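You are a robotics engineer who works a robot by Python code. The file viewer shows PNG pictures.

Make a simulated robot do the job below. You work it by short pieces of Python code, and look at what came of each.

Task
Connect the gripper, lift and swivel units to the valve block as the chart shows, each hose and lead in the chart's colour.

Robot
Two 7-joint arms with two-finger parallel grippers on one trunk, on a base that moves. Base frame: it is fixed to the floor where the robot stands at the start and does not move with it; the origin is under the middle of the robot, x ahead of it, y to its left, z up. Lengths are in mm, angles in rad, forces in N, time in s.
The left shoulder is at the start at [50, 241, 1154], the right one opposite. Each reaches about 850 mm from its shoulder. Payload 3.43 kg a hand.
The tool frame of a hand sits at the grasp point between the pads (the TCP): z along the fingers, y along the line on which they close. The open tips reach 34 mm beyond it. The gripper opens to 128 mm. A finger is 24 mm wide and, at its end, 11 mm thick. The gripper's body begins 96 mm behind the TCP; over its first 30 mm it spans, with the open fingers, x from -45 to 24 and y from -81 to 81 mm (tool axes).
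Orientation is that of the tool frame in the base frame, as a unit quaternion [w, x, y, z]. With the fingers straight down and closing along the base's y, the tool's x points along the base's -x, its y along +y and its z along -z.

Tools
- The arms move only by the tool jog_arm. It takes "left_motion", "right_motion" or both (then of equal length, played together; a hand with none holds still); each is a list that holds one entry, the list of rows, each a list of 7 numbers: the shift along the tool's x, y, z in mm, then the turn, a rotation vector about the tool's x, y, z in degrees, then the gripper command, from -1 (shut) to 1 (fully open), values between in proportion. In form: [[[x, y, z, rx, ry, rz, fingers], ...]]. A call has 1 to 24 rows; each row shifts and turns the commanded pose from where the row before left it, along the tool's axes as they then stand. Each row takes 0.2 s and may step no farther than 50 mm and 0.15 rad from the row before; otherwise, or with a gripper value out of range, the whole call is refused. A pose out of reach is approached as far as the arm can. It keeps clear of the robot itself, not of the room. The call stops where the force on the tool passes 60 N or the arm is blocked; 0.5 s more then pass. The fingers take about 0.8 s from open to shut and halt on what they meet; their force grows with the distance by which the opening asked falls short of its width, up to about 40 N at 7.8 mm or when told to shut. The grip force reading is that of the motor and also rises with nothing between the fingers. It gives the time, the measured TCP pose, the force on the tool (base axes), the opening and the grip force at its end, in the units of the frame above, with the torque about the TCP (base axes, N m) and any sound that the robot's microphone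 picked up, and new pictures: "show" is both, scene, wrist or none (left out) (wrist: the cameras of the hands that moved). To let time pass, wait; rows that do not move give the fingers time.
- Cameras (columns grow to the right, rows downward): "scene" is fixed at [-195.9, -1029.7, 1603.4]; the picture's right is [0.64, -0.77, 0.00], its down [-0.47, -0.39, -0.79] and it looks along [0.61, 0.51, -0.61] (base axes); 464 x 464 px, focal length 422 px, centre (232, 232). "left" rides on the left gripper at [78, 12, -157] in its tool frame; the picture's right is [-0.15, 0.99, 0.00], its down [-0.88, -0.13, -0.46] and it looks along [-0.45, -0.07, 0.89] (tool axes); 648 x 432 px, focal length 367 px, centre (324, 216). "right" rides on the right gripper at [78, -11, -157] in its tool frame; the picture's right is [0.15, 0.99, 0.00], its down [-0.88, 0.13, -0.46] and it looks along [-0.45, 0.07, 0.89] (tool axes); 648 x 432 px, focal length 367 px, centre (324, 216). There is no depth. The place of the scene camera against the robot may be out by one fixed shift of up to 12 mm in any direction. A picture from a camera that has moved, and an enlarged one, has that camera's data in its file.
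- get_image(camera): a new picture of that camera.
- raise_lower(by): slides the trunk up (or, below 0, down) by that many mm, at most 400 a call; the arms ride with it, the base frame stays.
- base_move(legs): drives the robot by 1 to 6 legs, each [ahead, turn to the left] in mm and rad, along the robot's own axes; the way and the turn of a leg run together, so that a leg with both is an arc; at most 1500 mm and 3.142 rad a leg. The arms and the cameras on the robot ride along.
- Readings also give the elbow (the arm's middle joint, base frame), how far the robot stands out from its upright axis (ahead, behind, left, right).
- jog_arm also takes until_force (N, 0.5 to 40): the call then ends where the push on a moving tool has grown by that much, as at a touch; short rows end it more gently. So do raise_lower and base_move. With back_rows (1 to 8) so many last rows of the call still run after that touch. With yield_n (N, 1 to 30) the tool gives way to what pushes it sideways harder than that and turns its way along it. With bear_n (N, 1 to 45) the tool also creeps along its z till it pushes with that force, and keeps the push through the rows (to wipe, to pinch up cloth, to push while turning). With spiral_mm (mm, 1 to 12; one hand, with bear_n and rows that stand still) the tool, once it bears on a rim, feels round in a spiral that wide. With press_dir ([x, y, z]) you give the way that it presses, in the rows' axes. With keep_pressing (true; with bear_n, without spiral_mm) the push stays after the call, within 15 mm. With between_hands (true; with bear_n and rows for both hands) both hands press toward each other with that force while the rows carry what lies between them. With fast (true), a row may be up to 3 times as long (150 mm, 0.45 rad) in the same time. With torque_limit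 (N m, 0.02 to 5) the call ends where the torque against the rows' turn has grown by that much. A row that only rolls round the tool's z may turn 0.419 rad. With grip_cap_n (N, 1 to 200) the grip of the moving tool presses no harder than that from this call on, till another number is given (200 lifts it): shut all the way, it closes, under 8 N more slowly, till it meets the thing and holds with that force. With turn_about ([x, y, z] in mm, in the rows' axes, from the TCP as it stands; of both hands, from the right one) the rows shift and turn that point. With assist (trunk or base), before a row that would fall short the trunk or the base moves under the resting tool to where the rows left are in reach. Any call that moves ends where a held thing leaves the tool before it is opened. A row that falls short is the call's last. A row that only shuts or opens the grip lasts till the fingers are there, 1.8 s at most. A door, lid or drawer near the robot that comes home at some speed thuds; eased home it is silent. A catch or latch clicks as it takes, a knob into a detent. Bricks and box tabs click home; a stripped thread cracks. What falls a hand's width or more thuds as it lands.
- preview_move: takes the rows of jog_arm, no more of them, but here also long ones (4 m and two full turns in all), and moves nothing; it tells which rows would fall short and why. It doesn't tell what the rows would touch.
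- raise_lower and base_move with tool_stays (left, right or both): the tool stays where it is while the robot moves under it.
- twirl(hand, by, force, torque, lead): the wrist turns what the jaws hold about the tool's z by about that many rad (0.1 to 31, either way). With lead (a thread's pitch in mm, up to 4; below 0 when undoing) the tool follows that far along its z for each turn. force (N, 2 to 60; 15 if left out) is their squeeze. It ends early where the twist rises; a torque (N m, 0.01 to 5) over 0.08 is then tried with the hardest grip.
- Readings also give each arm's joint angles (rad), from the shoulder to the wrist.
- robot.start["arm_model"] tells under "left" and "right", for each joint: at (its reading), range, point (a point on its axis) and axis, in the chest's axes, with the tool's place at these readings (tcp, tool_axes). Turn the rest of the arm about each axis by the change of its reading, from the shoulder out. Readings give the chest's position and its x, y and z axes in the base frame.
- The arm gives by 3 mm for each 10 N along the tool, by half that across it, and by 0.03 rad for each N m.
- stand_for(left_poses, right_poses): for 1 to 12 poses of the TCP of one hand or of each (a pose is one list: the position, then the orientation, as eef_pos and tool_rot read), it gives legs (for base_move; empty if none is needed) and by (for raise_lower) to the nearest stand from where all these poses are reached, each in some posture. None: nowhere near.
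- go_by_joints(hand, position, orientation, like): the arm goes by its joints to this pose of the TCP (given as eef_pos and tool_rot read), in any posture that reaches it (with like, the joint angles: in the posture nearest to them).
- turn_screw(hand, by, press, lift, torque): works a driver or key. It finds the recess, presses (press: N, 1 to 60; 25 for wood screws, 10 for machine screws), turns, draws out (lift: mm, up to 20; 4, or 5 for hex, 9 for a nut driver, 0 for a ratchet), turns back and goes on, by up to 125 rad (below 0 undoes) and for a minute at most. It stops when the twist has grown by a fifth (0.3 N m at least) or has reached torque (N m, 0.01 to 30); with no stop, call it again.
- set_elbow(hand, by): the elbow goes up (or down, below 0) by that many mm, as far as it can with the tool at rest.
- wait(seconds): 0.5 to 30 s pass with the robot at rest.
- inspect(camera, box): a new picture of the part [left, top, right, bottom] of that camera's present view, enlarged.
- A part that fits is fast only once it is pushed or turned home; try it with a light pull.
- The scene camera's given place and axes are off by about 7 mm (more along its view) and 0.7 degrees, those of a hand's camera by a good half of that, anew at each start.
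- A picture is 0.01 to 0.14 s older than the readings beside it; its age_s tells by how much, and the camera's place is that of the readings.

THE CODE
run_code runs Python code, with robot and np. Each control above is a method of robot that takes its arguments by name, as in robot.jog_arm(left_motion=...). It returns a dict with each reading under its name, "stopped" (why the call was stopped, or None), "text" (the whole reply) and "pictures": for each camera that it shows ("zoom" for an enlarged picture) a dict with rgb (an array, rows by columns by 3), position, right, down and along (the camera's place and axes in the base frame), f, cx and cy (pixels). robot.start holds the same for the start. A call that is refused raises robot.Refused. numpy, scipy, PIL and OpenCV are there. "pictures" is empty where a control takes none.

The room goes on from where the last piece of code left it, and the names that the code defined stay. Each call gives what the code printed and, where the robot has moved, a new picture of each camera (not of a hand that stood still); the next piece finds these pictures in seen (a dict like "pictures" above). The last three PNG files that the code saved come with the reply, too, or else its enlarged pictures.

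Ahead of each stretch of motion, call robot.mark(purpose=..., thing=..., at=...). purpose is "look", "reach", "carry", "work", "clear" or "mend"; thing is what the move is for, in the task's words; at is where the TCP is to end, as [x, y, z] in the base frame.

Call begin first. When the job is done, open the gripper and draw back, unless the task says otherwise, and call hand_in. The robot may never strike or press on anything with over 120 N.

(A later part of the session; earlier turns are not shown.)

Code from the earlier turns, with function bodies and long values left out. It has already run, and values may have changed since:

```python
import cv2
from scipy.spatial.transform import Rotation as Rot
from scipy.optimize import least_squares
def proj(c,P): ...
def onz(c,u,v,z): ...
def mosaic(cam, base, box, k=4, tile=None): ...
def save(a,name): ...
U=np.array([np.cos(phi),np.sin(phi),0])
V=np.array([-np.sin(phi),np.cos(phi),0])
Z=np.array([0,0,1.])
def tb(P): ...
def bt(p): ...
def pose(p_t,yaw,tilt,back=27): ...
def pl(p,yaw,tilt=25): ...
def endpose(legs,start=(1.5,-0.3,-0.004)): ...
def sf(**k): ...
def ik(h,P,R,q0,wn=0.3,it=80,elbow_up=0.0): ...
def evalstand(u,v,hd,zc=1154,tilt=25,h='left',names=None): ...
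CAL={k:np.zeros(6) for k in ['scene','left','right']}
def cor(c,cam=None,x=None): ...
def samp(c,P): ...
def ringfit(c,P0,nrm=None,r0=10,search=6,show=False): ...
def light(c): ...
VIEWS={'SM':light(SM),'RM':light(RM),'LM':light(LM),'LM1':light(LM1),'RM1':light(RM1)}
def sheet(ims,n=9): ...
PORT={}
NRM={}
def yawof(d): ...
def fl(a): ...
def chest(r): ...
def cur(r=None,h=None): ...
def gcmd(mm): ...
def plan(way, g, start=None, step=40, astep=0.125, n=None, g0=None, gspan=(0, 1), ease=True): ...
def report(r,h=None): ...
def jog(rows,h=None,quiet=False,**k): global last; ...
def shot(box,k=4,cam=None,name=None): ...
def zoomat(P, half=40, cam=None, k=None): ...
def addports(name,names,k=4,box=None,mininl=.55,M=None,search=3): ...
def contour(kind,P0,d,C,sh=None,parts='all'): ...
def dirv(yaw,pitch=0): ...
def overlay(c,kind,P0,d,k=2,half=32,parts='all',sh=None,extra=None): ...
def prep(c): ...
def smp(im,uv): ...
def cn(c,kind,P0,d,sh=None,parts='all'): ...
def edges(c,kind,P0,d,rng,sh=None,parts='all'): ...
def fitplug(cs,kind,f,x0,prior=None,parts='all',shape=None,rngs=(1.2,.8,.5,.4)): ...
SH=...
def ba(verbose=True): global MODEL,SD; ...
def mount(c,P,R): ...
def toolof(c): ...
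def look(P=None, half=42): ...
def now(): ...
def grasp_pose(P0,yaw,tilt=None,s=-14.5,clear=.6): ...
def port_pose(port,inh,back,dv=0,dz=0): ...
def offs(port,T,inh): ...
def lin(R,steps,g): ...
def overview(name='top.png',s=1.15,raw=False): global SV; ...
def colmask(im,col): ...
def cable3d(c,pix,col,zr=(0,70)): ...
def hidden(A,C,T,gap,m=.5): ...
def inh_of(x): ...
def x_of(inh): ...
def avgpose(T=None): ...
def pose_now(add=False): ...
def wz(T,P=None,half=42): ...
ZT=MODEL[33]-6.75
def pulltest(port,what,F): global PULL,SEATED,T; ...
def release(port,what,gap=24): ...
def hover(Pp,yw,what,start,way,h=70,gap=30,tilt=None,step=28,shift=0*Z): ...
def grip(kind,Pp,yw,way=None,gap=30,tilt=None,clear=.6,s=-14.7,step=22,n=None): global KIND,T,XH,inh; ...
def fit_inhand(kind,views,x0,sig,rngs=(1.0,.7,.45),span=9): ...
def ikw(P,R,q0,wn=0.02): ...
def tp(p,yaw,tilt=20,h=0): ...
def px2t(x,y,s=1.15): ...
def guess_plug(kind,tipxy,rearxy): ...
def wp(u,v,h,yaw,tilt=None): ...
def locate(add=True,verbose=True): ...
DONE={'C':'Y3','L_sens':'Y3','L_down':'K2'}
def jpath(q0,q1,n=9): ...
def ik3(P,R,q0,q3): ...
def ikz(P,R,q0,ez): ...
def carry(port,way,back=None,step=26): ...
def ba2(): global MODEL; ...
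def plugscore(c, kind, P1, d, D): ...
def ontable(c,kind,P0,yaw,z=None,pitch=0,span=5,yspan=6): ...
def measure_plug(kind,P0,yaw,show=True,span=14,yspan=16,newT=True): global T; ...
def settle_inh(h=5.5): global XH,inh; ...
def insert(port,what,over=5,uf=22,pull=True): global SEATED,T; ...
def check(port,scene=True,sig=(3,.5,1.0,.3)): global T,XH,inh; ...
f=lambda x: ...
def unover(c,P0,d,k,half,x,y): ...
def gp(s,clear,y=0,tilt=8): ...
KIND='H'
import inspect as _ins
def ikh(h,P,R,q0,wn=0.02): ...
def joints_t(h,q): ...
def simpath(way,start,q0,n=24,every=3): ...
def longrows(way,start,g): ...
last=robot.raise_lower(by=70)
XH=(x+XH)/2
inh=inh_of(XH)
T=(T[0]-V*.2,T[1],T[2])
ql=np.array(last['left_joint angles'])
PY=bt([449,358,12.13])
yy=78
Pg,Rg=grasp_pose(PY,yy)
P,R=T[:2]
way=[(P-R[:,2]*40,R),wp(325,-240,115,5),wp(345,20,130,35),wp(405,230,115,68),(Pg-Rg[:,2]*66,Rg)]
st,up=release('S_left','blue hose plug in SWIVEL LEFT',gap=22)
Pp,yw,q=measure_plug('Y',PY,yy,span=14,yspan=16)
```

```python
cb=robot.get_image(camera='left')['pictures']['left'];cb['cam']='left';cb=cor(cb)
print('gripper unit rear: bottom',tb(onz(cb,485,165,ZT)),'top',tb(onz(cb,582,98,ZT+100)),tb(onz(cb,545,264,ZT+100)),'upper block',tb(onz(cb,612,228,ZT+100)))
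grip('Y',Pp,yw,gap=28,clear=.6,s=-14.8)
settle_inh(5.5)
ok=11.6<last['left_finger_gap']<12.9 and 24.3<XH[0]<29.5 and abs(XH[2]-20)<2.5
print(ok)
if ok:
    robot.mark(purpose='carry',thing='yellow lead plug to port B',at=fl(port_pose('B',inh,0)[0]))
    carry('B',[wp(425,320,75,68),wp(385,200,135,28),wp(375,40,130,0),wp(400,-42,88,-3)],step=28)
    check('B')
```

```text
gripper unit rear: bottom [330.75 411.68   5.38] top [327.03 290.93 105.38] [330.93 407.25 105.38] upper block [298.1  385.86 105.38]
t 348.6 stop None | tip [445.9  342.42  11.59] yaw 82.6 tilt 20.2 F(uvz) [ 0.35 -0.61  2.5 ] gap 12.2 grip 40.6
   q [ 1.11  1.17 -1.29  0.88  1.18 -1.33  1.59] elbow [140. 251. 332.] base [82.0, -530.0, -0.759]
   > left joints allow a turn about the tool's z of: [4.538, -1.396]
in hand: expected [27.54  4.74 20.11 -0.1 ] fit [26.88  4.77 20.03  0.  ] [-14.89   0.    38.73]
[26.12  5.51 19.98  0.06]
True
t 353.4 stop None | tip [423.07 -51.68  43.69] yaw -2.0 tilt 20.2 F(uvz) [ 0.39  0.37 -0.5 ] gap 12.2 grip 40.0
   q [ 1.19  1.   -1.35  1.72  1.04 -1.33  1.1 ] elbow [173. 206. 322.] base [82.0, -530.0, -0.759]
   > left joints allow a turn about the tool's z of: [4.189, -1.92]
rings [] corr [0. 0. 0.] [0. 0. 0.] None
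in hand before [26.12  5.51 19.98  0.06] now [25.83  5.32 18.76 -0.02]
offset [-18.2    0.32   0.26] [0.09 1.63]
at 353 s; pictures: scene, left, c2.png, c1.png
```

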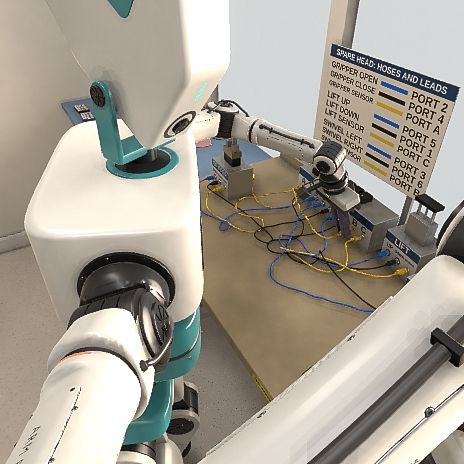

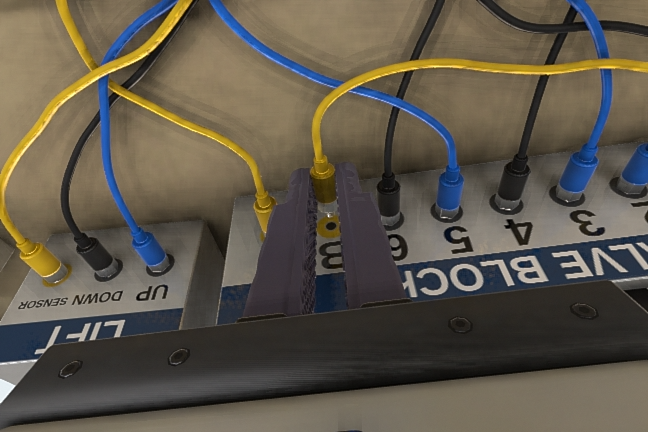

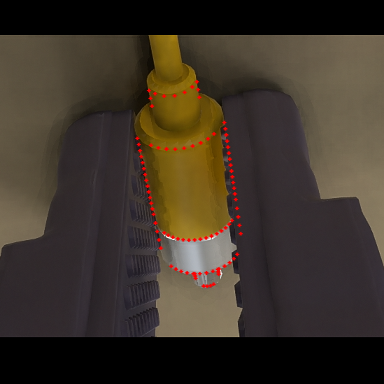

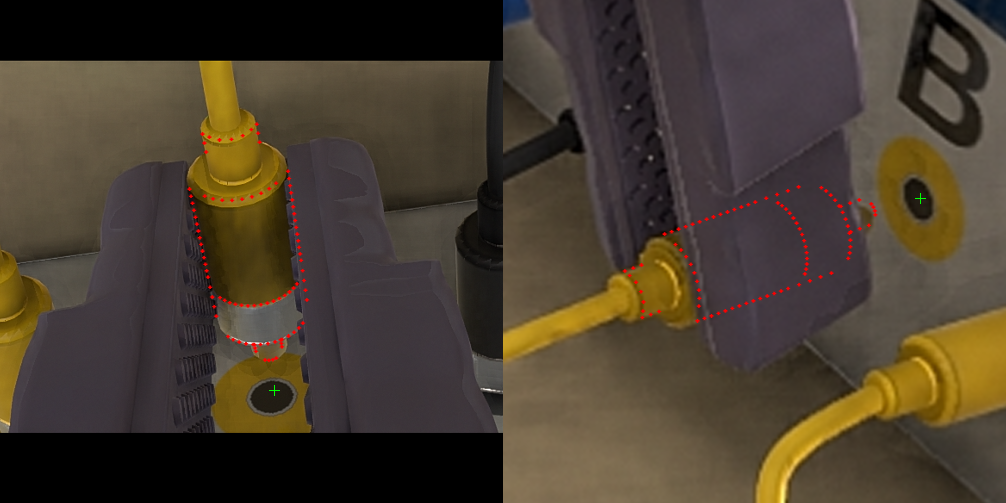

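```python
def bore(c,port,r0):
    # dark bore: centre of the dark blob round the expected place
    q0=proj(c,PORT[port]);sc=c['f']/((PORT[port]-c['position'])@c['along'])
    n=NRM[port];e1=np.cross(Z,n);g=np.arange(-7,7.001,.05);A_,B_=np.meshgrid(g,g)
    X=PORT[port]+A_[...,None]*e1+B_[...,None]*Z;uv=proj(c,X.reshape(-1,3)).reshape(len(g),len(g),2)-.5
    im=cv2.remap(c['rgb'],uv[...,0].astype(np.float32),uv[...,1].astype(np.float32),cv2.INTER_CUBIC);gr=cv2.GaussianBlur(im.astype(np.float32).mean(2),(0,0),1.5)
    ctr=gr[130:150,130:150].mean();m=(gr<ctr+22).astype(np.uint8);k,lab,stt,cen=cv2.connectedComponentsWithStats(m);i=lab[140,140]
    cnt=max(cv2.findContours((lab==i).astype(np.uint8),cv2.RETR_EXTERNAL,cv2.CHAIN_APPROX_NONE)[0],key=len)
    (x_,y_),(w_,h_),_=cv2.fitEllipse(cnt);d=np.array([x_,y_])*.05-7
    cv2.drawContours(im,[cnt],-1,(255,0,0),1)
    return proj(c,PORT[port]+d[0]*e1+d[1]*Z),d,(w_*.05,h_*.05),im[::-1]
def refine(port,scene=True,sig=(3,.35,.6,.3)):
    global T,XH,inh
    P0,R0=toolof(robot.get_image(camera='left')['pictures']['left'])
    raw=look(None,46);cw=cor(raw,x=CAL['left']+T[2]);qb,d,wh,im=bore(cw,port,3.2);print('bore off',d,'size',wh)
    cs=cor(zoomat(T[0]+T[1]@inh[0]-T[1]@inh[1]*6,half=38.7,cam='scene'));gap=last['left_finger_gap']
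    A=np.stack([cw['right'],cw['down'],cw['along']],1);Tb=T
    def mk(y):
        Tn=(Tb[0]+y[4:7],Tb[1],Tb[2]+np.r_[A.T@y[4:7],0,0,0]);cn_=dict(cw);cn_['position']=cw['position']+y[4:7]
        p,dd=inh_of(y[:4]);return Tn,cn_,Tn[0]+Tn[1]@p,Tn[1]@dd
    y=np.r_[XH0,0,0,0];y0=y.copy()
    for rng_ in (1.6,1.1,.7,.45):
        Tn,c1,p,dd=mk(y);E=[]
        for k,cc in enumerate([c1]+([cs] if scene else [])):
            q,w,sc=edges(cc,KIND,p,dd,rng_);A_,_,L=contour(KIND,p,dd,cc['position']);w=w*~hidden(A_,cc['position'],Tn,gap)
            w=w*((L!='side') if k==0 else np.where(L=='relief',2.5,1));E.append((q,w,sc))
        def res(y):
            Tn,c1,p,dd=mk(y);out=[]
            for cc,(q,w,sc) in zip([c1,cs],E):
                uv,nn,L=cn(cc,KIND,p,dd);out+=list(((uv-q)*nn).sum(1)*w/sc/.25)
            return np.r_[np.sign(out)*np.sqrt(np.log1p(np.square(out))),(proj(c1,PORT[port])-qb)/.6,(y[:4]-y0[:4])/sig,y[4:]/.7]
        y=least_squares(res,y).x
    T,c1,p,dd=mk(y);XH=y[:4];inh=inh_of(XH);print('shift',[round(y[4:]@a,2) for a in (U,V,Z)],'in hand',XH,'offset',*offs(port,T,inh))
    save(np.hstack([overlay(k,KIND,p,dd,k=1.7,half=37,extra=np.array([PORT[port]])) for k in (c1,cs)]),'c1.png');save(im,'c2.png')
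XH0=np.array([26.1,5.5,19.95,0.05])
refine('B')
```

```text
bore off [-0.47  1.18] size (6.371101760864258, 6.509085845947266)
shift [np.float64(-0.23), np.float64(0.48), np.float64(-0.94)] in hand [25.9   5.41 19.41  0.02] offset [-18.31   0.84  -0.87] [0.09 0.98]
at 353 s; pictures: c1.png, c2.png
```

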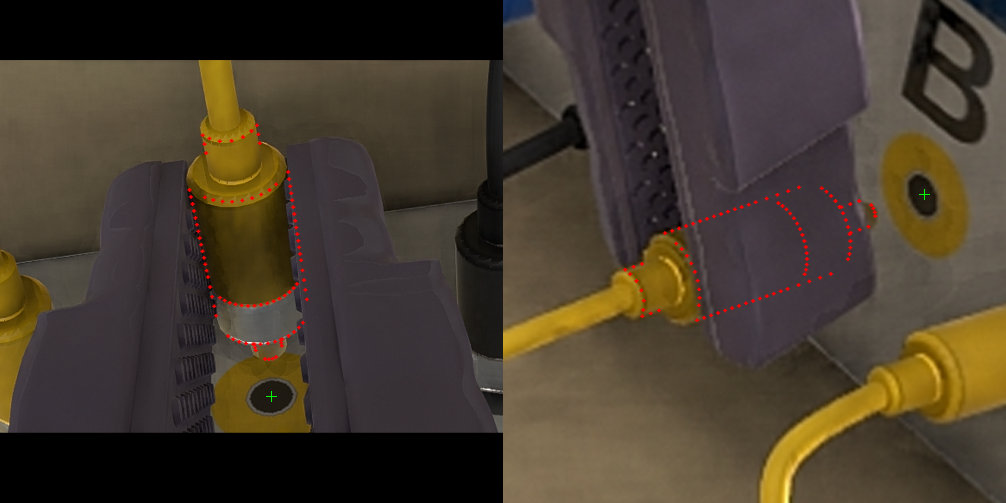

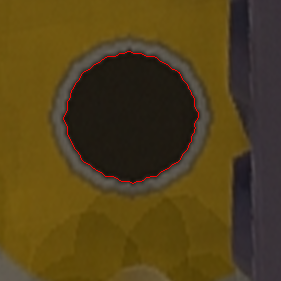

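```python
insert('B','yellow lead plug in port B')
if SEATED: DONE['B']='Y1'
print(SEATED)
overview()
```

```text
t 356.1 stop None | tip [439.94 -53.87  44.33] yaw -2.0 tilt 18.4 F(uvz) [-8.81  1.36  1.  ] gap 12.2 grip 39.2
   q [ 1.21  0.95 -1.34  1.6   1.09 -1.33  1.02] elbow [182. 192. 323.] base [82.0, -530.0, -0.759]
   > left joints allow a turn about the tool's z of: [4.014, -2.094]
   > heard: snap
rings [] corr [0. 0. 0.] [0. 0. 0.] None
pushed: offset [-0.61 -0.28  0.69] [-0.01 -0.99] F -8.9
rings [] corr [0. 0. 0.] [0. 0. 0.] None
pulled: offset [-1.38 -0.84  0.18] F 1.9 holds []
True
at 357 s; pictures: scene, left, top.png
```

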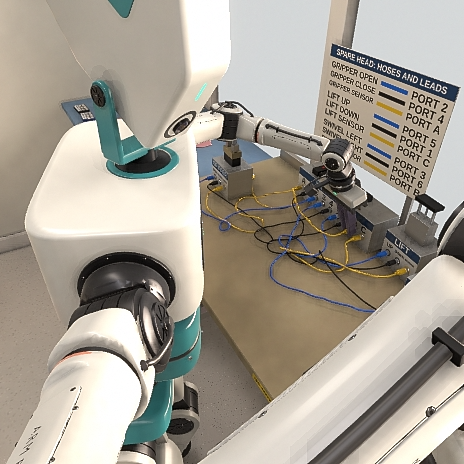

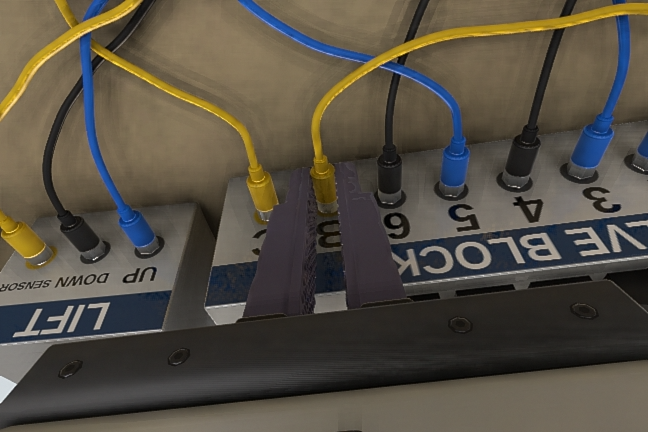

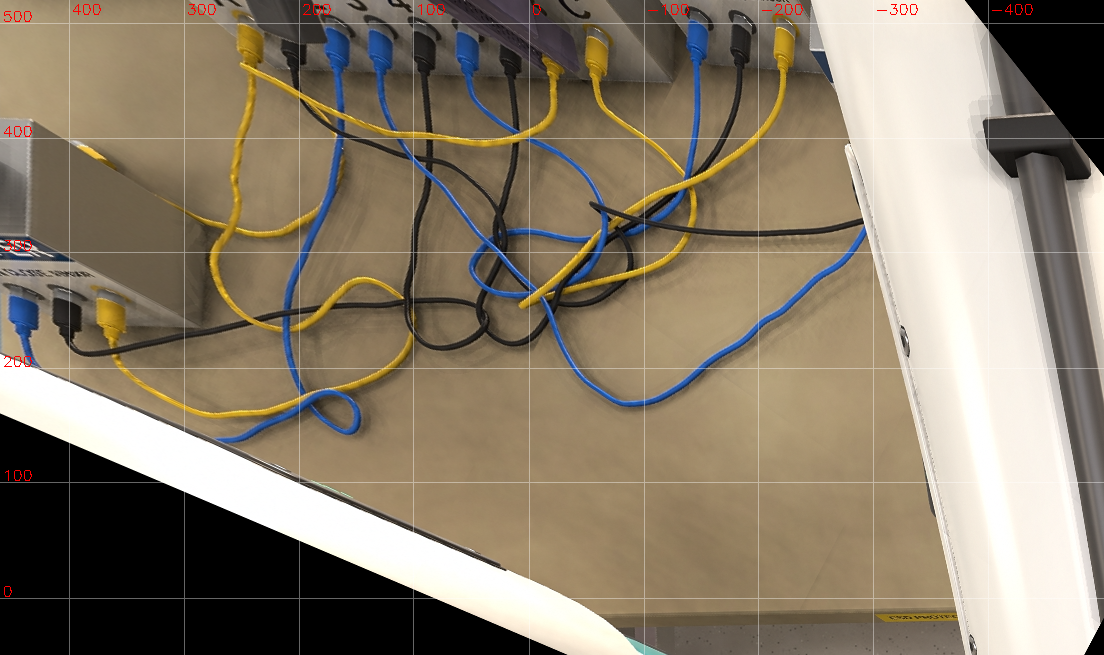

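```python
z0=look(None,40)
r=jog(lin(T[1],[-NRM['B']*.6,-NRM['B']*.5,0*Z,0*Z],-1));PULL=np.array(r['left_force'])@NRM['B']
z1=look(None,40)
zs=zoomat(bt([385,365,12]),half=25,cam='scene');zs=cor(zs)
save(np.hstack([z0['rgb'][:,130:520],z1['rgb'][:,130:520]]),'a.png');save(zs['rgb'],'b.png');print(PULL)
```

```text
t 358.0 stop None | tip [440.08 -53.83  44.04] yaw -2.0 tilt 19.5 F(uvz) [ 4.4   0.01 -1.8 ] gap 12.2 grip 40.0
   q [ 1.2   0.96 -1.34  1.63  1.07 -1.32  1.04] elbow [183. 198. 323.] base [82.0, -530.0, -0.759]
   > left joints allow a turn about the tool's z of: [4.014, -2.094]
4.397765364528094
at 358 s; pictures: scene, a.png, b.png
```

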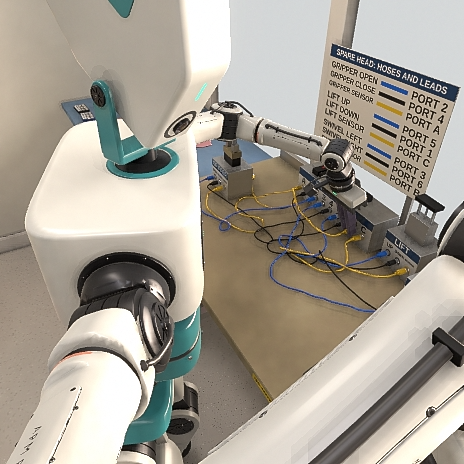

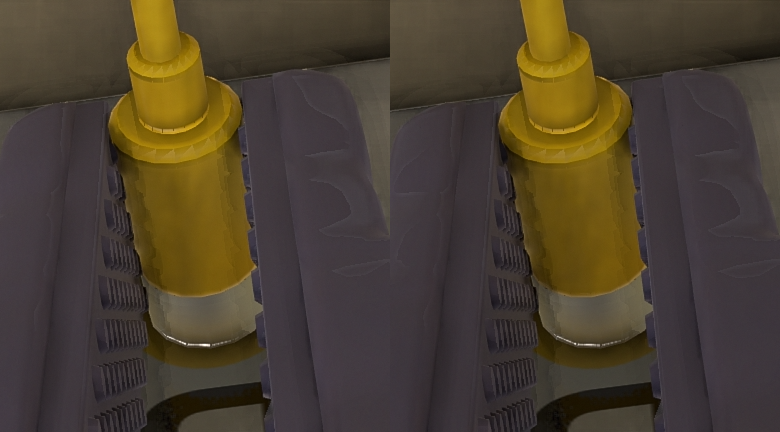

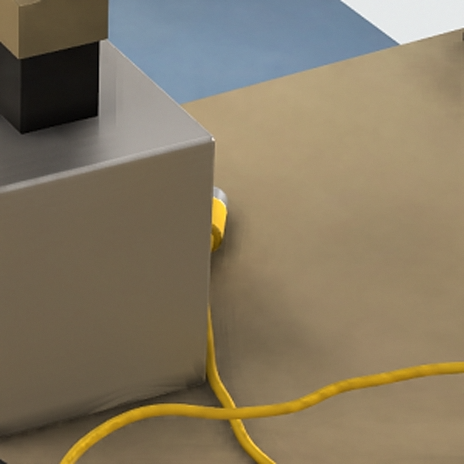

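```python
zs=cor(zoomat(bt([300,350,105]),half=38.7,cam='scene'))
im=cv2.resize(zs['rgb'],None,fx=2,fy=2,interpolation=cv2.INTER_CUBIC)
def box3(im,c,u,v,z,k=2,col=(255,0,0)):
    C=np.array([[a,b,d] for a in u for b in v for d in z],float);uv=proj(c,np.array([bt(x) for x in C]))*k
    for i in range(8):
        for j in (1,2,4):
            if not i&j: cv2.line(im,tuple(int(x) for x in uv[i]),tuple(int(x) for x in uv[i|j]),col,1,cv2.LINE_AA)
im2=im.copy();box3(im2,zs,(241,331),(290,410),(5.4,105.4))
save(im2,'a.png')
```

```text
at 358 s; pictures: a.png
```

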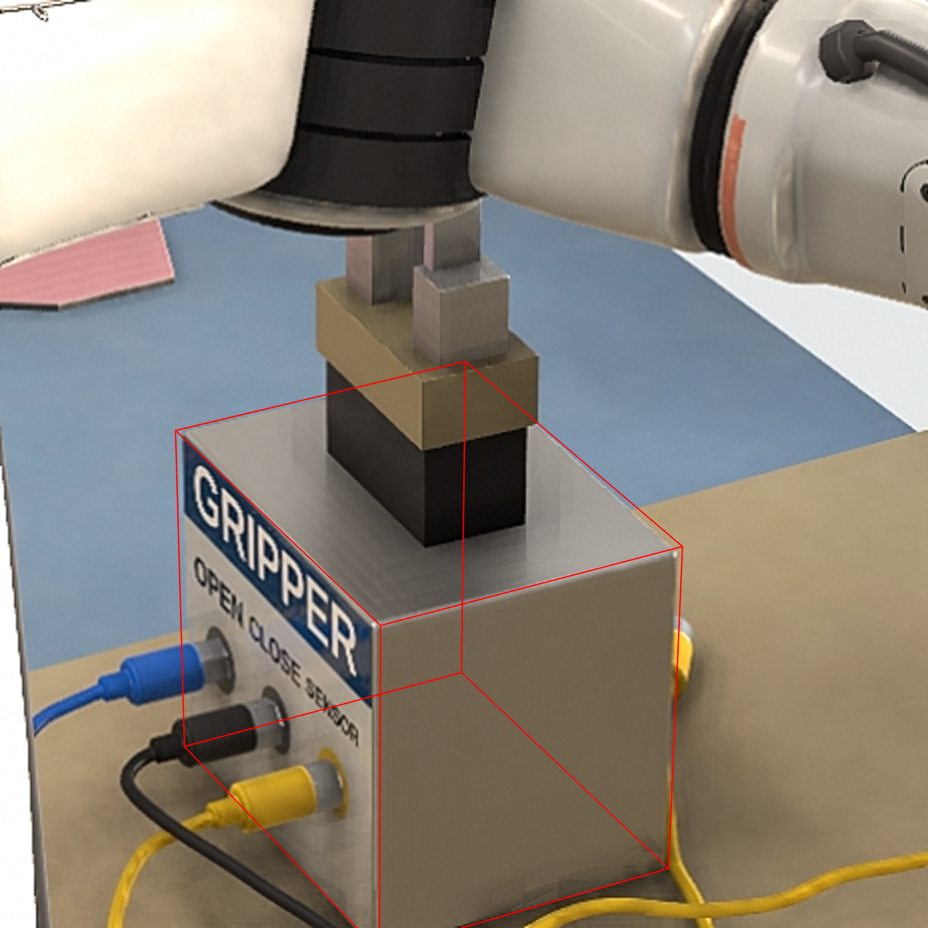

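```python
zb=cor(zoomat(bt([385,365,12]),half=25,cam='scene'))
p1=onz(zb,219,196,MODEL[33]);p2=onz(zb,212,236,MODEL[33]);print(tb(p1),tb(p2),yawof(p1-p2))
PY=bt([394,389,12.13]);yy=60
T=pose_now()
st,up=release('B','yellow lead plug in port B',gap=21)
Fc=PY+dirv(yy)*-15;Ph=Fc+dirv(86)*15+U*4
hover(Ph,86,'other plug of the yellow SWIVEL SENSOR lead',st,[up,wp(395,90,125,28),wp(398,260,120,72)],h=66,step=34,gap=36)
Pp,yw,q=measure_plug('Y',PY,yy,span=14,yspan=16)
```

```text
[395.13 392.53  12.13] [377.58 367.83  12.13] 54.602149417867146
rings [] corr [0. 0. 0.] [0. 0. 0.] None
t 363.3 stop None | tip [390.7  352.47  74.67] yaw 85.5 tilt 20.1 F(uvz) [-0.04 -0.45 -0.4 ] gap 36.2 grip 0.1
   q [ 1.14  1.42 -1.26  1.24  1.2  -1.5   1.72] elbow [ 91. 299. 371.] base [82.0, -530.0, -0.759]
   > left joints allow a turn about the tool's z of: [4.712, -1.222]
rings [] corr [0. 0. 0.] [0. 0. 0.] None
plug [389.48 390.77  12.13] yaw 54.8 q 1.38
at 363 s; pictures: scene, left, c3.png
```

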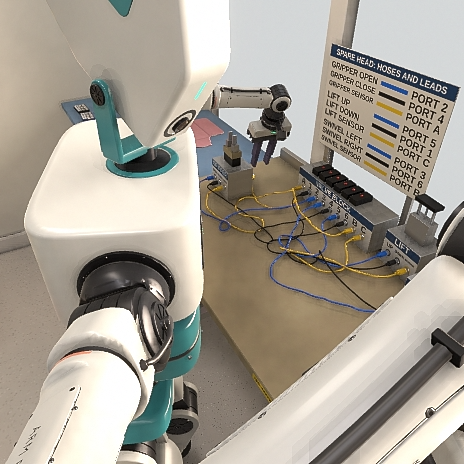

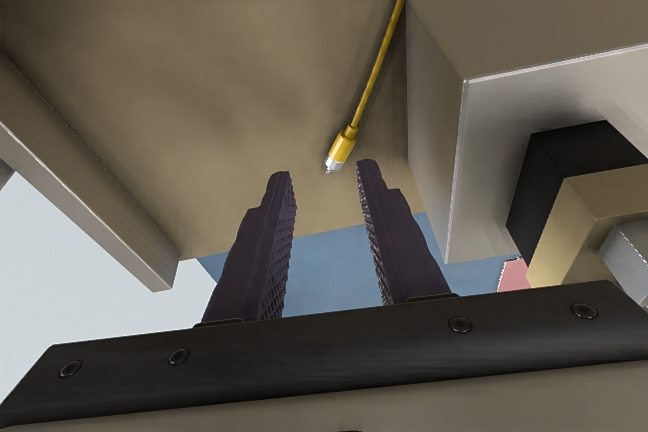

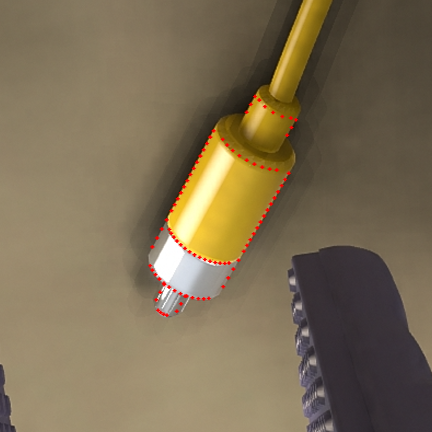

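```python
yh=84.
Fc=Pp-dirv(yw)*15;Pv=Fc+dirv(yh)*15+dirv(yh-90)*3
KIND='Y'
Pg,Rg=grasp_pose(Pv,yh,None,s=-15,clear=.7)
rows=plan([(Pg-Rg[:,2]*25,Rg),(Pg,Rg)],gcmd(39),start=T[:2],step=18,g0=gcmd(36),gspan=(0,.3))
r=jog(rows+[[0,0,0,0,0,0,gcmd(39)],[0,0,0,0,0,0,gcmd(22)],[0,0,0,0,0,0,-1]])
T=pose_now();cw=wz(T);P,R=T[:2]
x0=np.array([26.5,5.5,20,0]);XH=fit_inhand('Y',[(cw,T,1)],x0,[4,.15,.25,.3]);inh=inh_of(XH);print(XH)
save(overlay(cw,'Y',P+R@inh[0],R@inh[1],k=1.5),'c2.png')
overview()
```

```text
t 366.4 stop None | tip [383.77 379.46  11.07] yaw 84.3 tilt 20.1 F(uvz) [-1.06 -0.31  2.6 ] gap 12.3 grip 38.5
   q [ 1.    1.42 -1.32  1.16  1.25 -1.28  1.69] elbow [ 88. 295. 359.] base [82.0, -529.9, -0.759]
   > left joints allow a turn about the tool's z of: [4.712, -1.222]
[29.27  5.51 19.92  0.  ]
at 366 s; pictures: scene, left, c2.png, top.png
```

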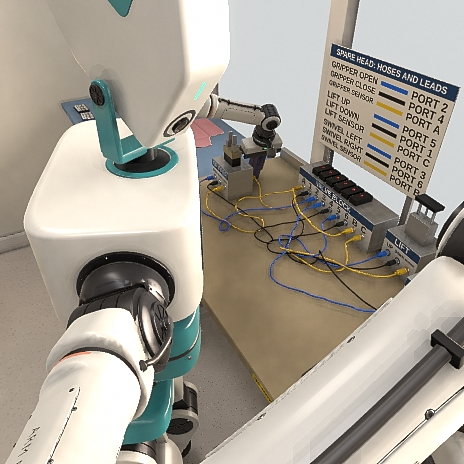

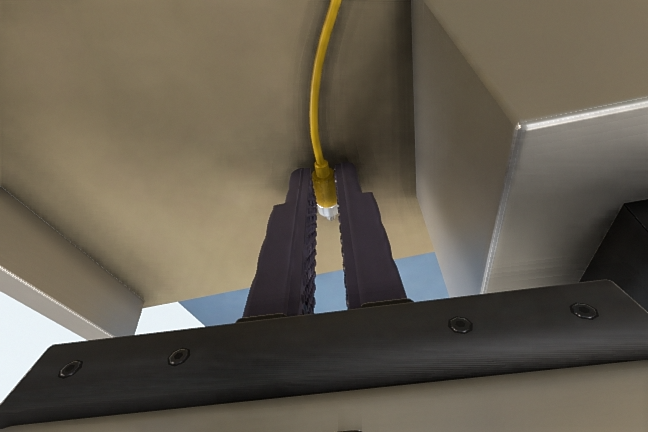

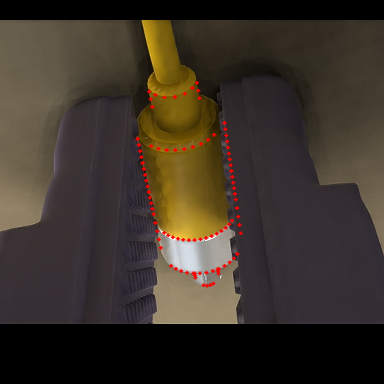

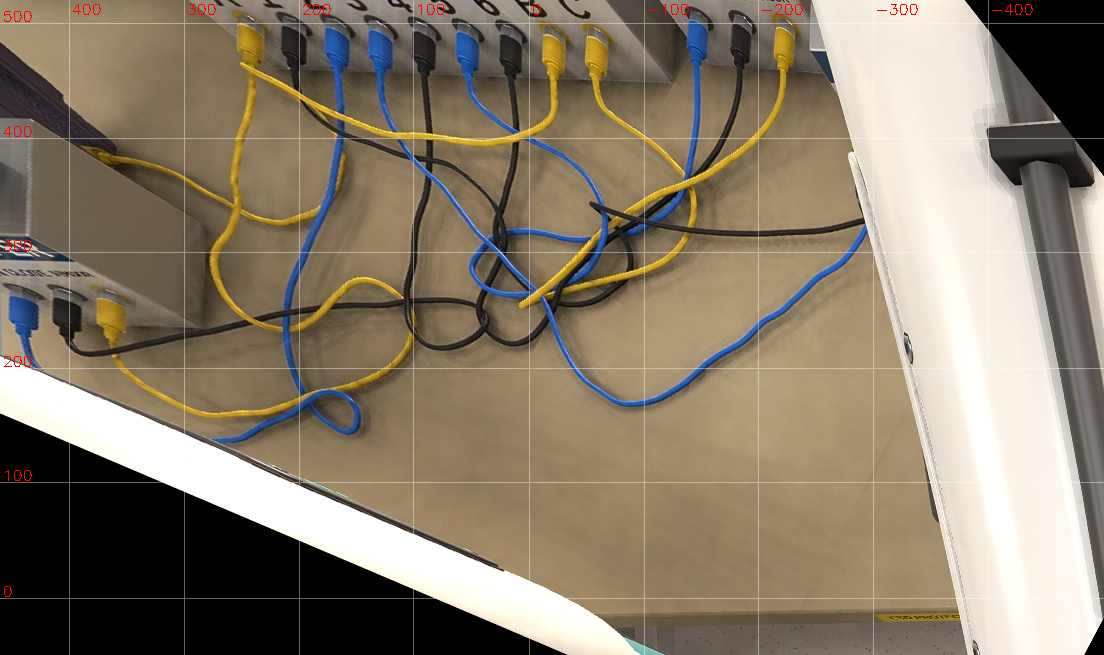

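```python
c,Rb=chest(last);ql=np.array(last['left_joint angles'])
way=[wp(391,366,55,85),wp(396,325,165,78),wp(385,245,275,52)]
q=simpath(way+[wp(350,20,270,12),wp(310,-220,180,-8),wp(315,-375,90,-8),port_pose('S_sens',inh,17.7)],T[:2],ql,every=4)
rows=plan(way,-1,start=T[:2],step=26)
pv=robot.preview_move(left_motion=[rows])['text'];print(len(rows),pv);assert pv.startswith('every')
robot.mark(purpose='carry',thing='yellow lead plug to SWIVEL SENSOR',at=fl(port_pose('S_sens',inh,0)[0]))
r=jog(rows)
T=pose_now()
b=robot.get_image(camera='scene')['pictures']['scene']
M=mosaic('scene',b,[225,90,365,250],k=5);save((255*(M['rgb']/255.)**.8).astype(np.uint8),'a.png')
```

```text
0 [385. 377.  21.] [ 1.01  1.42 -1.3   1.17  1.24 -1.31  1.69] e 0.0 mg 0.70 [ 88. 297. 358.]
4 [395. 344. 125.] [ 1.21  1.45 -1.19  1.3   1.18 -1.61  1.63] e 0.0 mg 0.40 [ 84. 301. 376.]
8 [393. 291. 239.] [ 1.51  1.44 -1.17  1.48  1.16 -1.88  1.42] e 0.0 mg 0.13 [ 87. 300. 393.]
12 [379. 205. 280.] [ 1.75  1.43 -1.3   1.71  1.29 -1.94  1.3 ] e 0.0 mg 0.07 [ 90. 297. 405.]
16 [360.  81. 278.] [ 1.9   1.31 -1.48  1.92  1.44 -1.86  1.31] e 0.0 mg 0.15 [115. 277. 422.]
20 [339. -36. 266.] [ 2.    1.09 -1.64  2.    1.54 -1.71  1.38] e 0.0 mg 0.29 [155. 230. 455.]
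24 [ 318. -146.  222.] [ 1.95  0.81 -1.74  1.99  1.51 -1.55  1.51] e 0.0 mg 0.46 [195. 156. 470.]
28 [ 308. -253.  170.] [ 1.82  0.5  -1.76  1.81  1.42 -1.44  1.56] e 0.0 mg 0.57 [222.  59. 455.]
32 [ 310. -357.  112.] [ 1.66  0.17 -1.76  1.43  1.33 -1.39  1.55] e 0.0 mg 0.57 [217. -47. 412.]
36 [ 342. -398.   44.] [ 1.45 -0.04 -1.7   1.02  1.18 -1.36  1.48] e 0.0 mg 0.37 [ 193. -105.  349.]
14 every row is in reach
t 369.5 stop None | tip [382.23 245.32 280.48] yaw 51.8 tilt 20.2 F(uvz) [ 0.87 -0.84 -0.5 ] gap 12.4 grip 37.5
   q [ 1.42  1.42 -0.93  1.61  1.19 -2.    1.3 ] elbow [ 93. 298. 396.] base [82.0, -530.0, -0.759]
   > left joints allow a turn about the tool's z of: [4.189, -1.571]
rings [] corr [0. 0. 0.] [0. 0. 0.] None
at 370 s; pictures: scene, left, a.png
```

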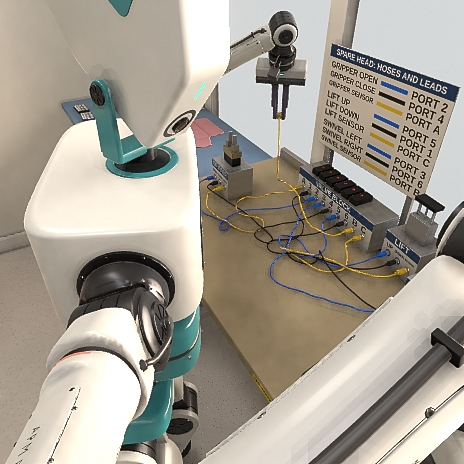

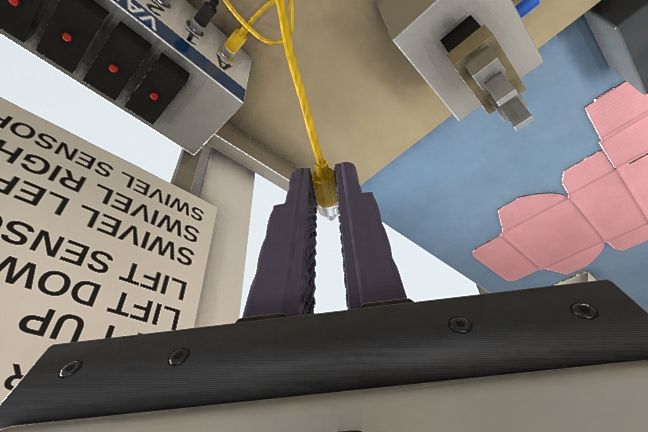

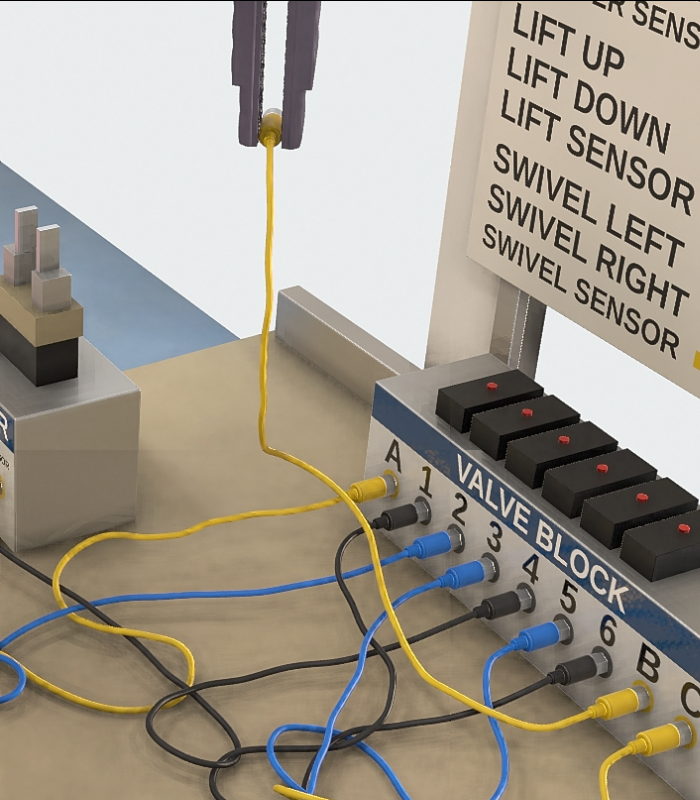

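```python
P,R=T[:2]
cw=wz(T,half=46);x=fit_inhand('Y',[(cw,T,1)],XH,[3,.15,.6,.3],span=4);print(XH,x);XH=x;inh=inh_of(x);XH0=XH.copy()
way=[wp(335,50,250,18),wp(292,-190,180,-10),wp(305,-372,92,-10)]
Pt,Rt=port_pose('S_sens',inh,17.7)
rows=plan(way+[(Pt,Rt)],-1,start=T[:2],step=34,n=24)
pv=robot.preview_move(left_motion=[rows[:24]])['text'];print(len(rows),pv);assert pv.startswith('every')
r=jog(rows)
T=pose_now()
refine('S_sens',scene=False,sig=(3,.2,.5,.3))
```

```text
[29.27  5.51 19.92  0.  ] [29.2   5.51 19.88 -0.12]
24 every row is in reach
t 374.7 stop None | tip [ 341.86 -398.73   45.2 ] yaw -1.9 tilt 19.8 F(uvz) [ 0.52 -0.23  0.1 ] gap 12.4 grip 37.5
   q [ 1.34 -0.03 -1.49  1.02  0.99 -1.47  1.42] elbow [189. -99. 318.] base [82.0, -530.0, -0.759]
   > left joints allow a turn about the tool's z of: [4.538, -1.92]
rings [] corr [0. 0. 0.] [0. 0. 0.] None
bore off [-0.21 -0.78] size (6.4670150756835945, 6.583041381835938)
shift [np.float64(0.39), np.float64(0.18), np.float64(0.43)] in hand [28.91  5.52 19.55 -0.19] offset [-17.59  -0.78   2.44] [-0.1   0.35]
at 375 s; pictures: scene, left, c1.png, c2.png
```

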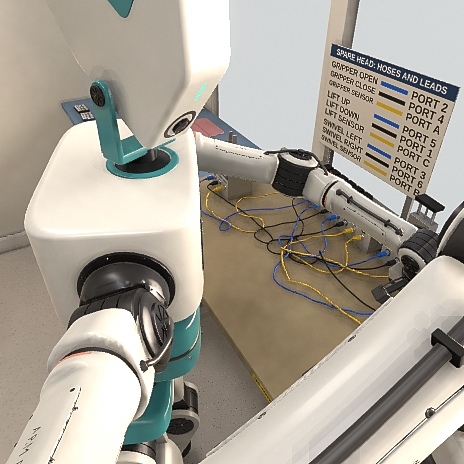

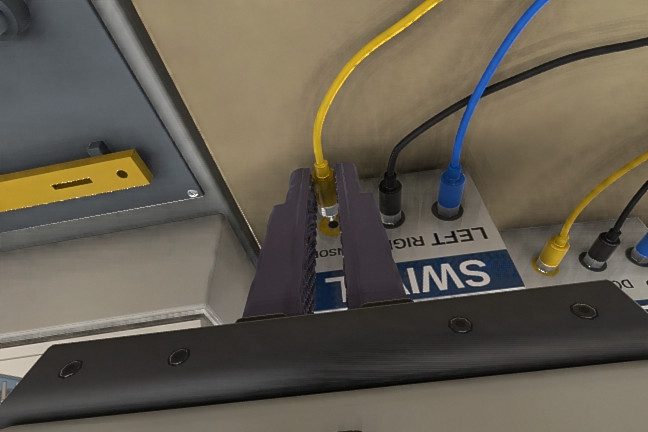

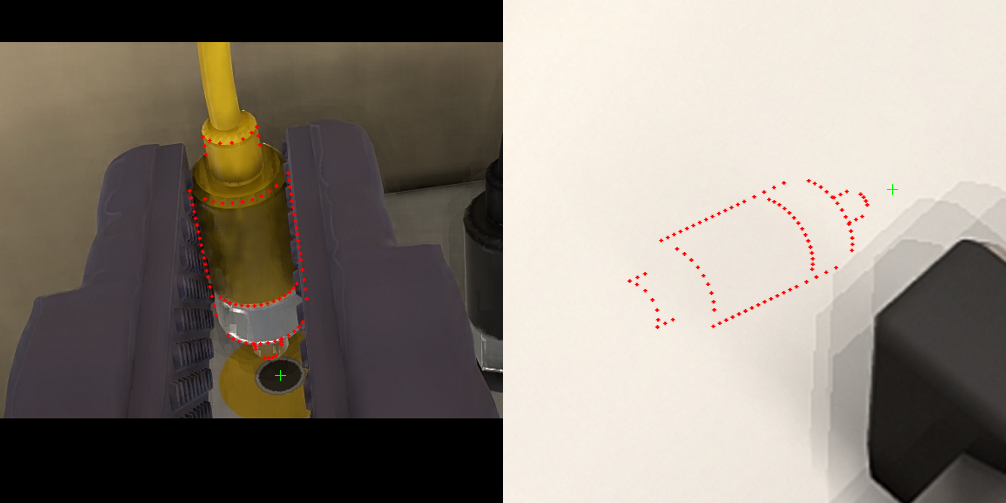

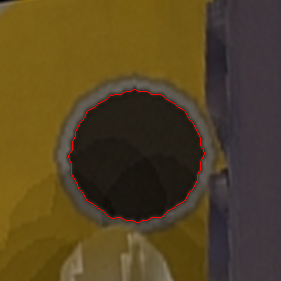

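```python
b=robot.get_image(camera='left')['pictures']['left'];b['cam']='left'
M=mosaic('left',b,[290,150,490,260],k=5);M['cam']='left'
print('readings tip z',tb(toolof(b)[0]+toolof(b)[1][:,2]*34),tb(cur()[0]+cur()[1][:,2]*34),tb(T[0]+T[1][:,2]*34))
cw=cor(M,x=CAL['left']+T[2]);qb,d,wh,_=bore(cw,'S_sens',3.2);print(d,wh)
A=np.stack([cw['right'],cw['down'],cw['along']],1)
def cam_(y):
    k=dict(cw);k['position']=cw['position']+y[:3];B=Rot.from_rotvec(y[3:]).as_matrix()@A;k.update(right=B[:,0],down=B[:,1],along=B[:,2]);return k
y=np.zeros(6)
for rng_ in (1.3,.8,.45):
    E=[(p,)+tuple(edges(cam_(y),'H',PORT[p],NRM[p],rng_)) for p in ('S_left','S_right')]
    def res(y):
        k=cam_(y);out=[]
        for p,q,w,sc in E:
            uv,nn,L=cn(k,'H',PORT[p],NRM[p]);out+=list(((uv-q)*nn).sum(1)*w*(L!='pin')*(L!='tip')/sc/.3)
        return np.r_[np.sign(out)*np.sqrt(np.log1p(np.square(out))),(proj(k,PORT['S_sens'])-qb)/.6,y[:3]/1.,y[3:]/.0015]
    y=least_squares(res,y).x
dR=Rot.from_rotvec(y[3:]).as_matrix();T2=(cw['position']+y[:3]+dR@(T[0]-cw['position']),dR@T[1],T[2])
print('shift',np.round([(T2[0]-T[0])@a for a in (U,V,Z)],2),np.degrees(y[3:]),'offset',*offs('S_sens',T2,inh))
im=M['rgb'].copy();k=cam_(y)
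for p in ('S_left','S_right'):
    uv,nn,L=cn(k,'H',PORT[p],NRM[p])
    for u_,v_ in uv: cv2.circle(im,(int(u_),int(v_)),1,(255,0,0),-1)
print(set(L));save(im,'a.png')
```

```text
readings tip z [ 342.05 -399.08   46.15] [ 341.86 -398.73   45.2 ] [ 342.35 -398.78   46.43]
[-0.01 -0.01] (6.423967742919922, 6.534190368652344)
shift [ 1.17 -0.17 -1.04] [-0.03  0.01  0.05] offset [-16.41  -0.91   1.4 ] [-0.06  0.36]
{np.str_('relief'), np.str_('tip'), np.str_('pin'), np.str_('end'), np.str_('arc'), np.str_('side'), np.str_('rear')}
at 375 s; pictures: a.png
```

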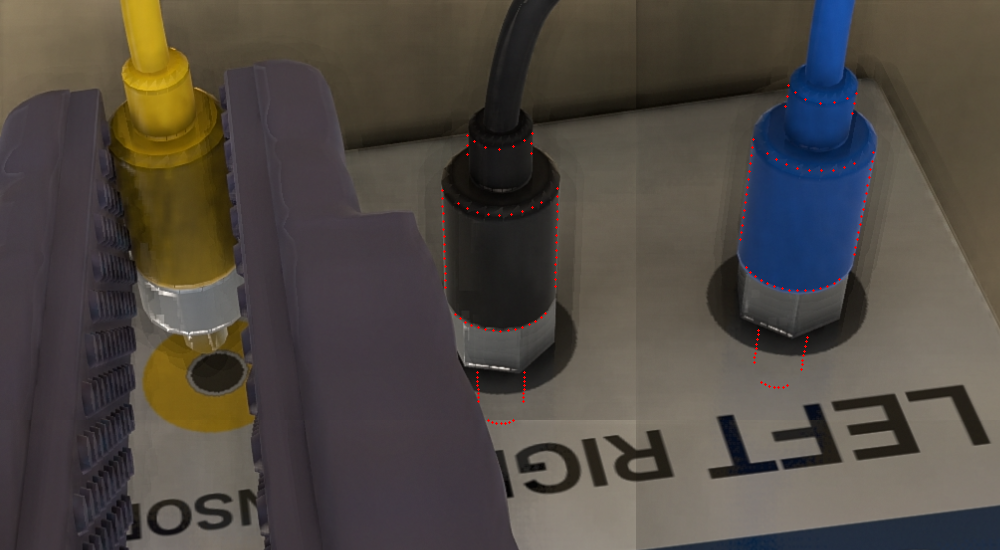

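```python
T=(T2[0]*.7+T[0]*.3,T[1],T[2])
insert('S_sens','yellow lead plug in SWIVEL SENSOR',pull=False)
snap='snap' in last['text'];print(snap)
if snap:
    z0=look(None,40)
    n=NRM['S_sens'];F=np.array(last['left_force'])@n
    robot.mark(purpose='work',thing='check yellow lead plug in SWIVEL SENSOR with a light pull',at=fl(port_pose('S_sens',inh,1)[0]))
    bb=(-F+5)/1.95
    r=jog(lin(T[1],[-n*bb*.4,-n*bb*.35,-n*bb*.25,0*n,0*n],-1));PULL=np.array(r['left_force'])@n
    z1=look(None,40);save(np.hstack([z0['rgb'][:,130:520],z1['rgb'][:,130:520]]),'a.png');print(PULL)
```

```text
t 377.4 stop None | tip [ 358.82 -399.48   45.21] yaw -2.0 tilt 18.8 F(uvz) [-9.55  2.69  0.7 ] gap 12.4 grip 37.5
   q [ 1.34 -0.05 -1.47  0.92  1.   -1.44  1.35] elbow [ 187. -107.  319.] base [82.0, -530.0, -0.759]
   > left joints allow a turn about the tool's z of: [4.363, -1.745]
   > heard: snap
rings [] corr [0. 0. 0.] [0. 0. 0.] None
pushed: offset [-1.62 -0.5   0.64] [-0.14 -0.61] F -9.6
True
t 378.5 stop None | tip [ 358.4  -398.7    44.95] yaw -1.9 tilt 20.0 F(uvz) [ 4.19 -0.82 -1.5 ] gap 12.4 grip 37.6
   q [ 1.34 -0.04 -1.48  0.96  0.98 -1.44  1.37] elbow [ 186. -101.  317.] base [82.0, -530.0, -0.759]
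   > left joints allow a turn about the tool's z of: [4.363, -1.745]
4.215694972863856
at 379 s; pictures: scene, left, a.png
```

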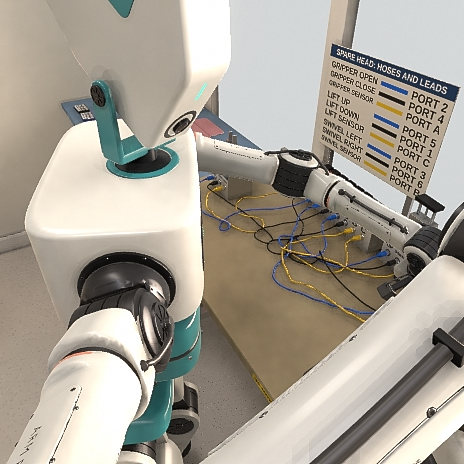

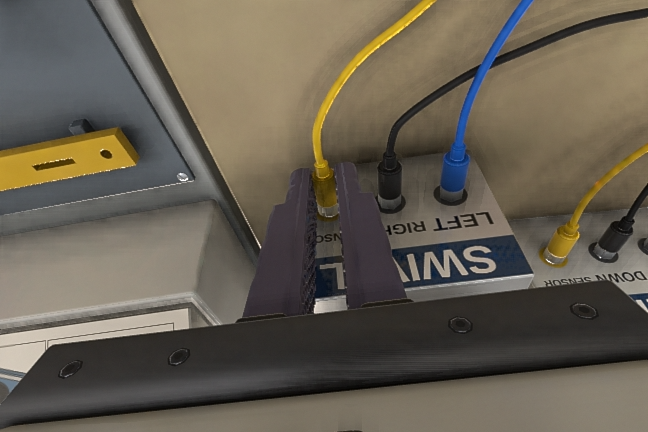

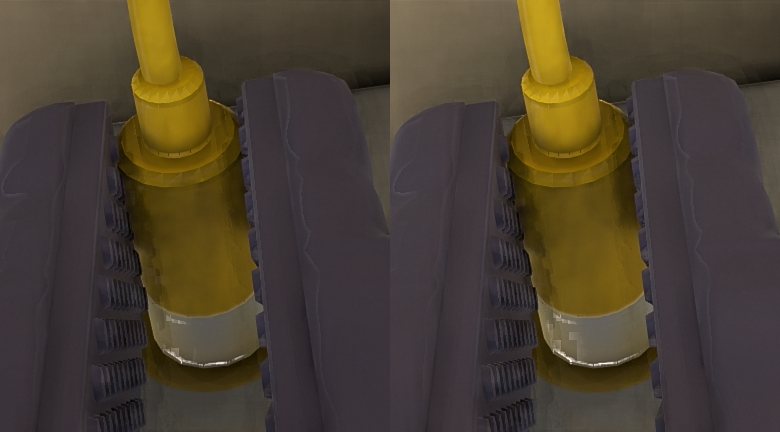

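```python
DONE['S_sens']='Y1'
T=pose_now();P,R=T[:2]
Pe,Re=wp(225,-375,190,-2,22)
robot.mark(purpose='clear',thing='yellow lead plug in SWIVEL SENSOR',at=fl(Pe))
jog([[0,0,0,0,0,0,gcmd(23)]],quiet=True)
rows=plan([(P-R[:,2]*45,R),(Pe,Re)],1.,start=(P-NRM['S_sens']*2,R),step=28,g0=gcmd(23),gspan=(.4,1))
pv=robot.preview_move(left_motion=[rows])['text'];assert pv.startswith('every'),pv
r=jog(rows+[[0,0,0,0,0,0,1.]])
b=robot.get_image(camera='scene')['pictures']['scene']
M=mosaic('scene',b,[195,35,440,335],k=4);save(M['rgb'],'a.png')
b=robot.get_image(camera='left')['pictures']['left']
M=mosaic('left',b,[250,110,648,300],k=3);save(M['rgb'][::-1,::-1].copy(),'b.png')
```

```text
rings [] corr [0. 0. 0.] [0. 0. 0.] None
t 381.8 stop None | tip [ 224.54 -373.87  196.65] yaw -1.9 tilt 21.4 F(uvz) [ 0.3  -0.21 -0.3 ] gap 128.0 grip 0.1
   q [ 1.64  0.04 -1.45  1.55  1.26 -1.8   1.81] elbow [204. -84. 406.] base [82.0, -530.0, -0.759]
   > left joints allow a turn about the tool's z of: [4.712, -1.222]
at 382 s; pictures: scene, left, a.png, b.png
```

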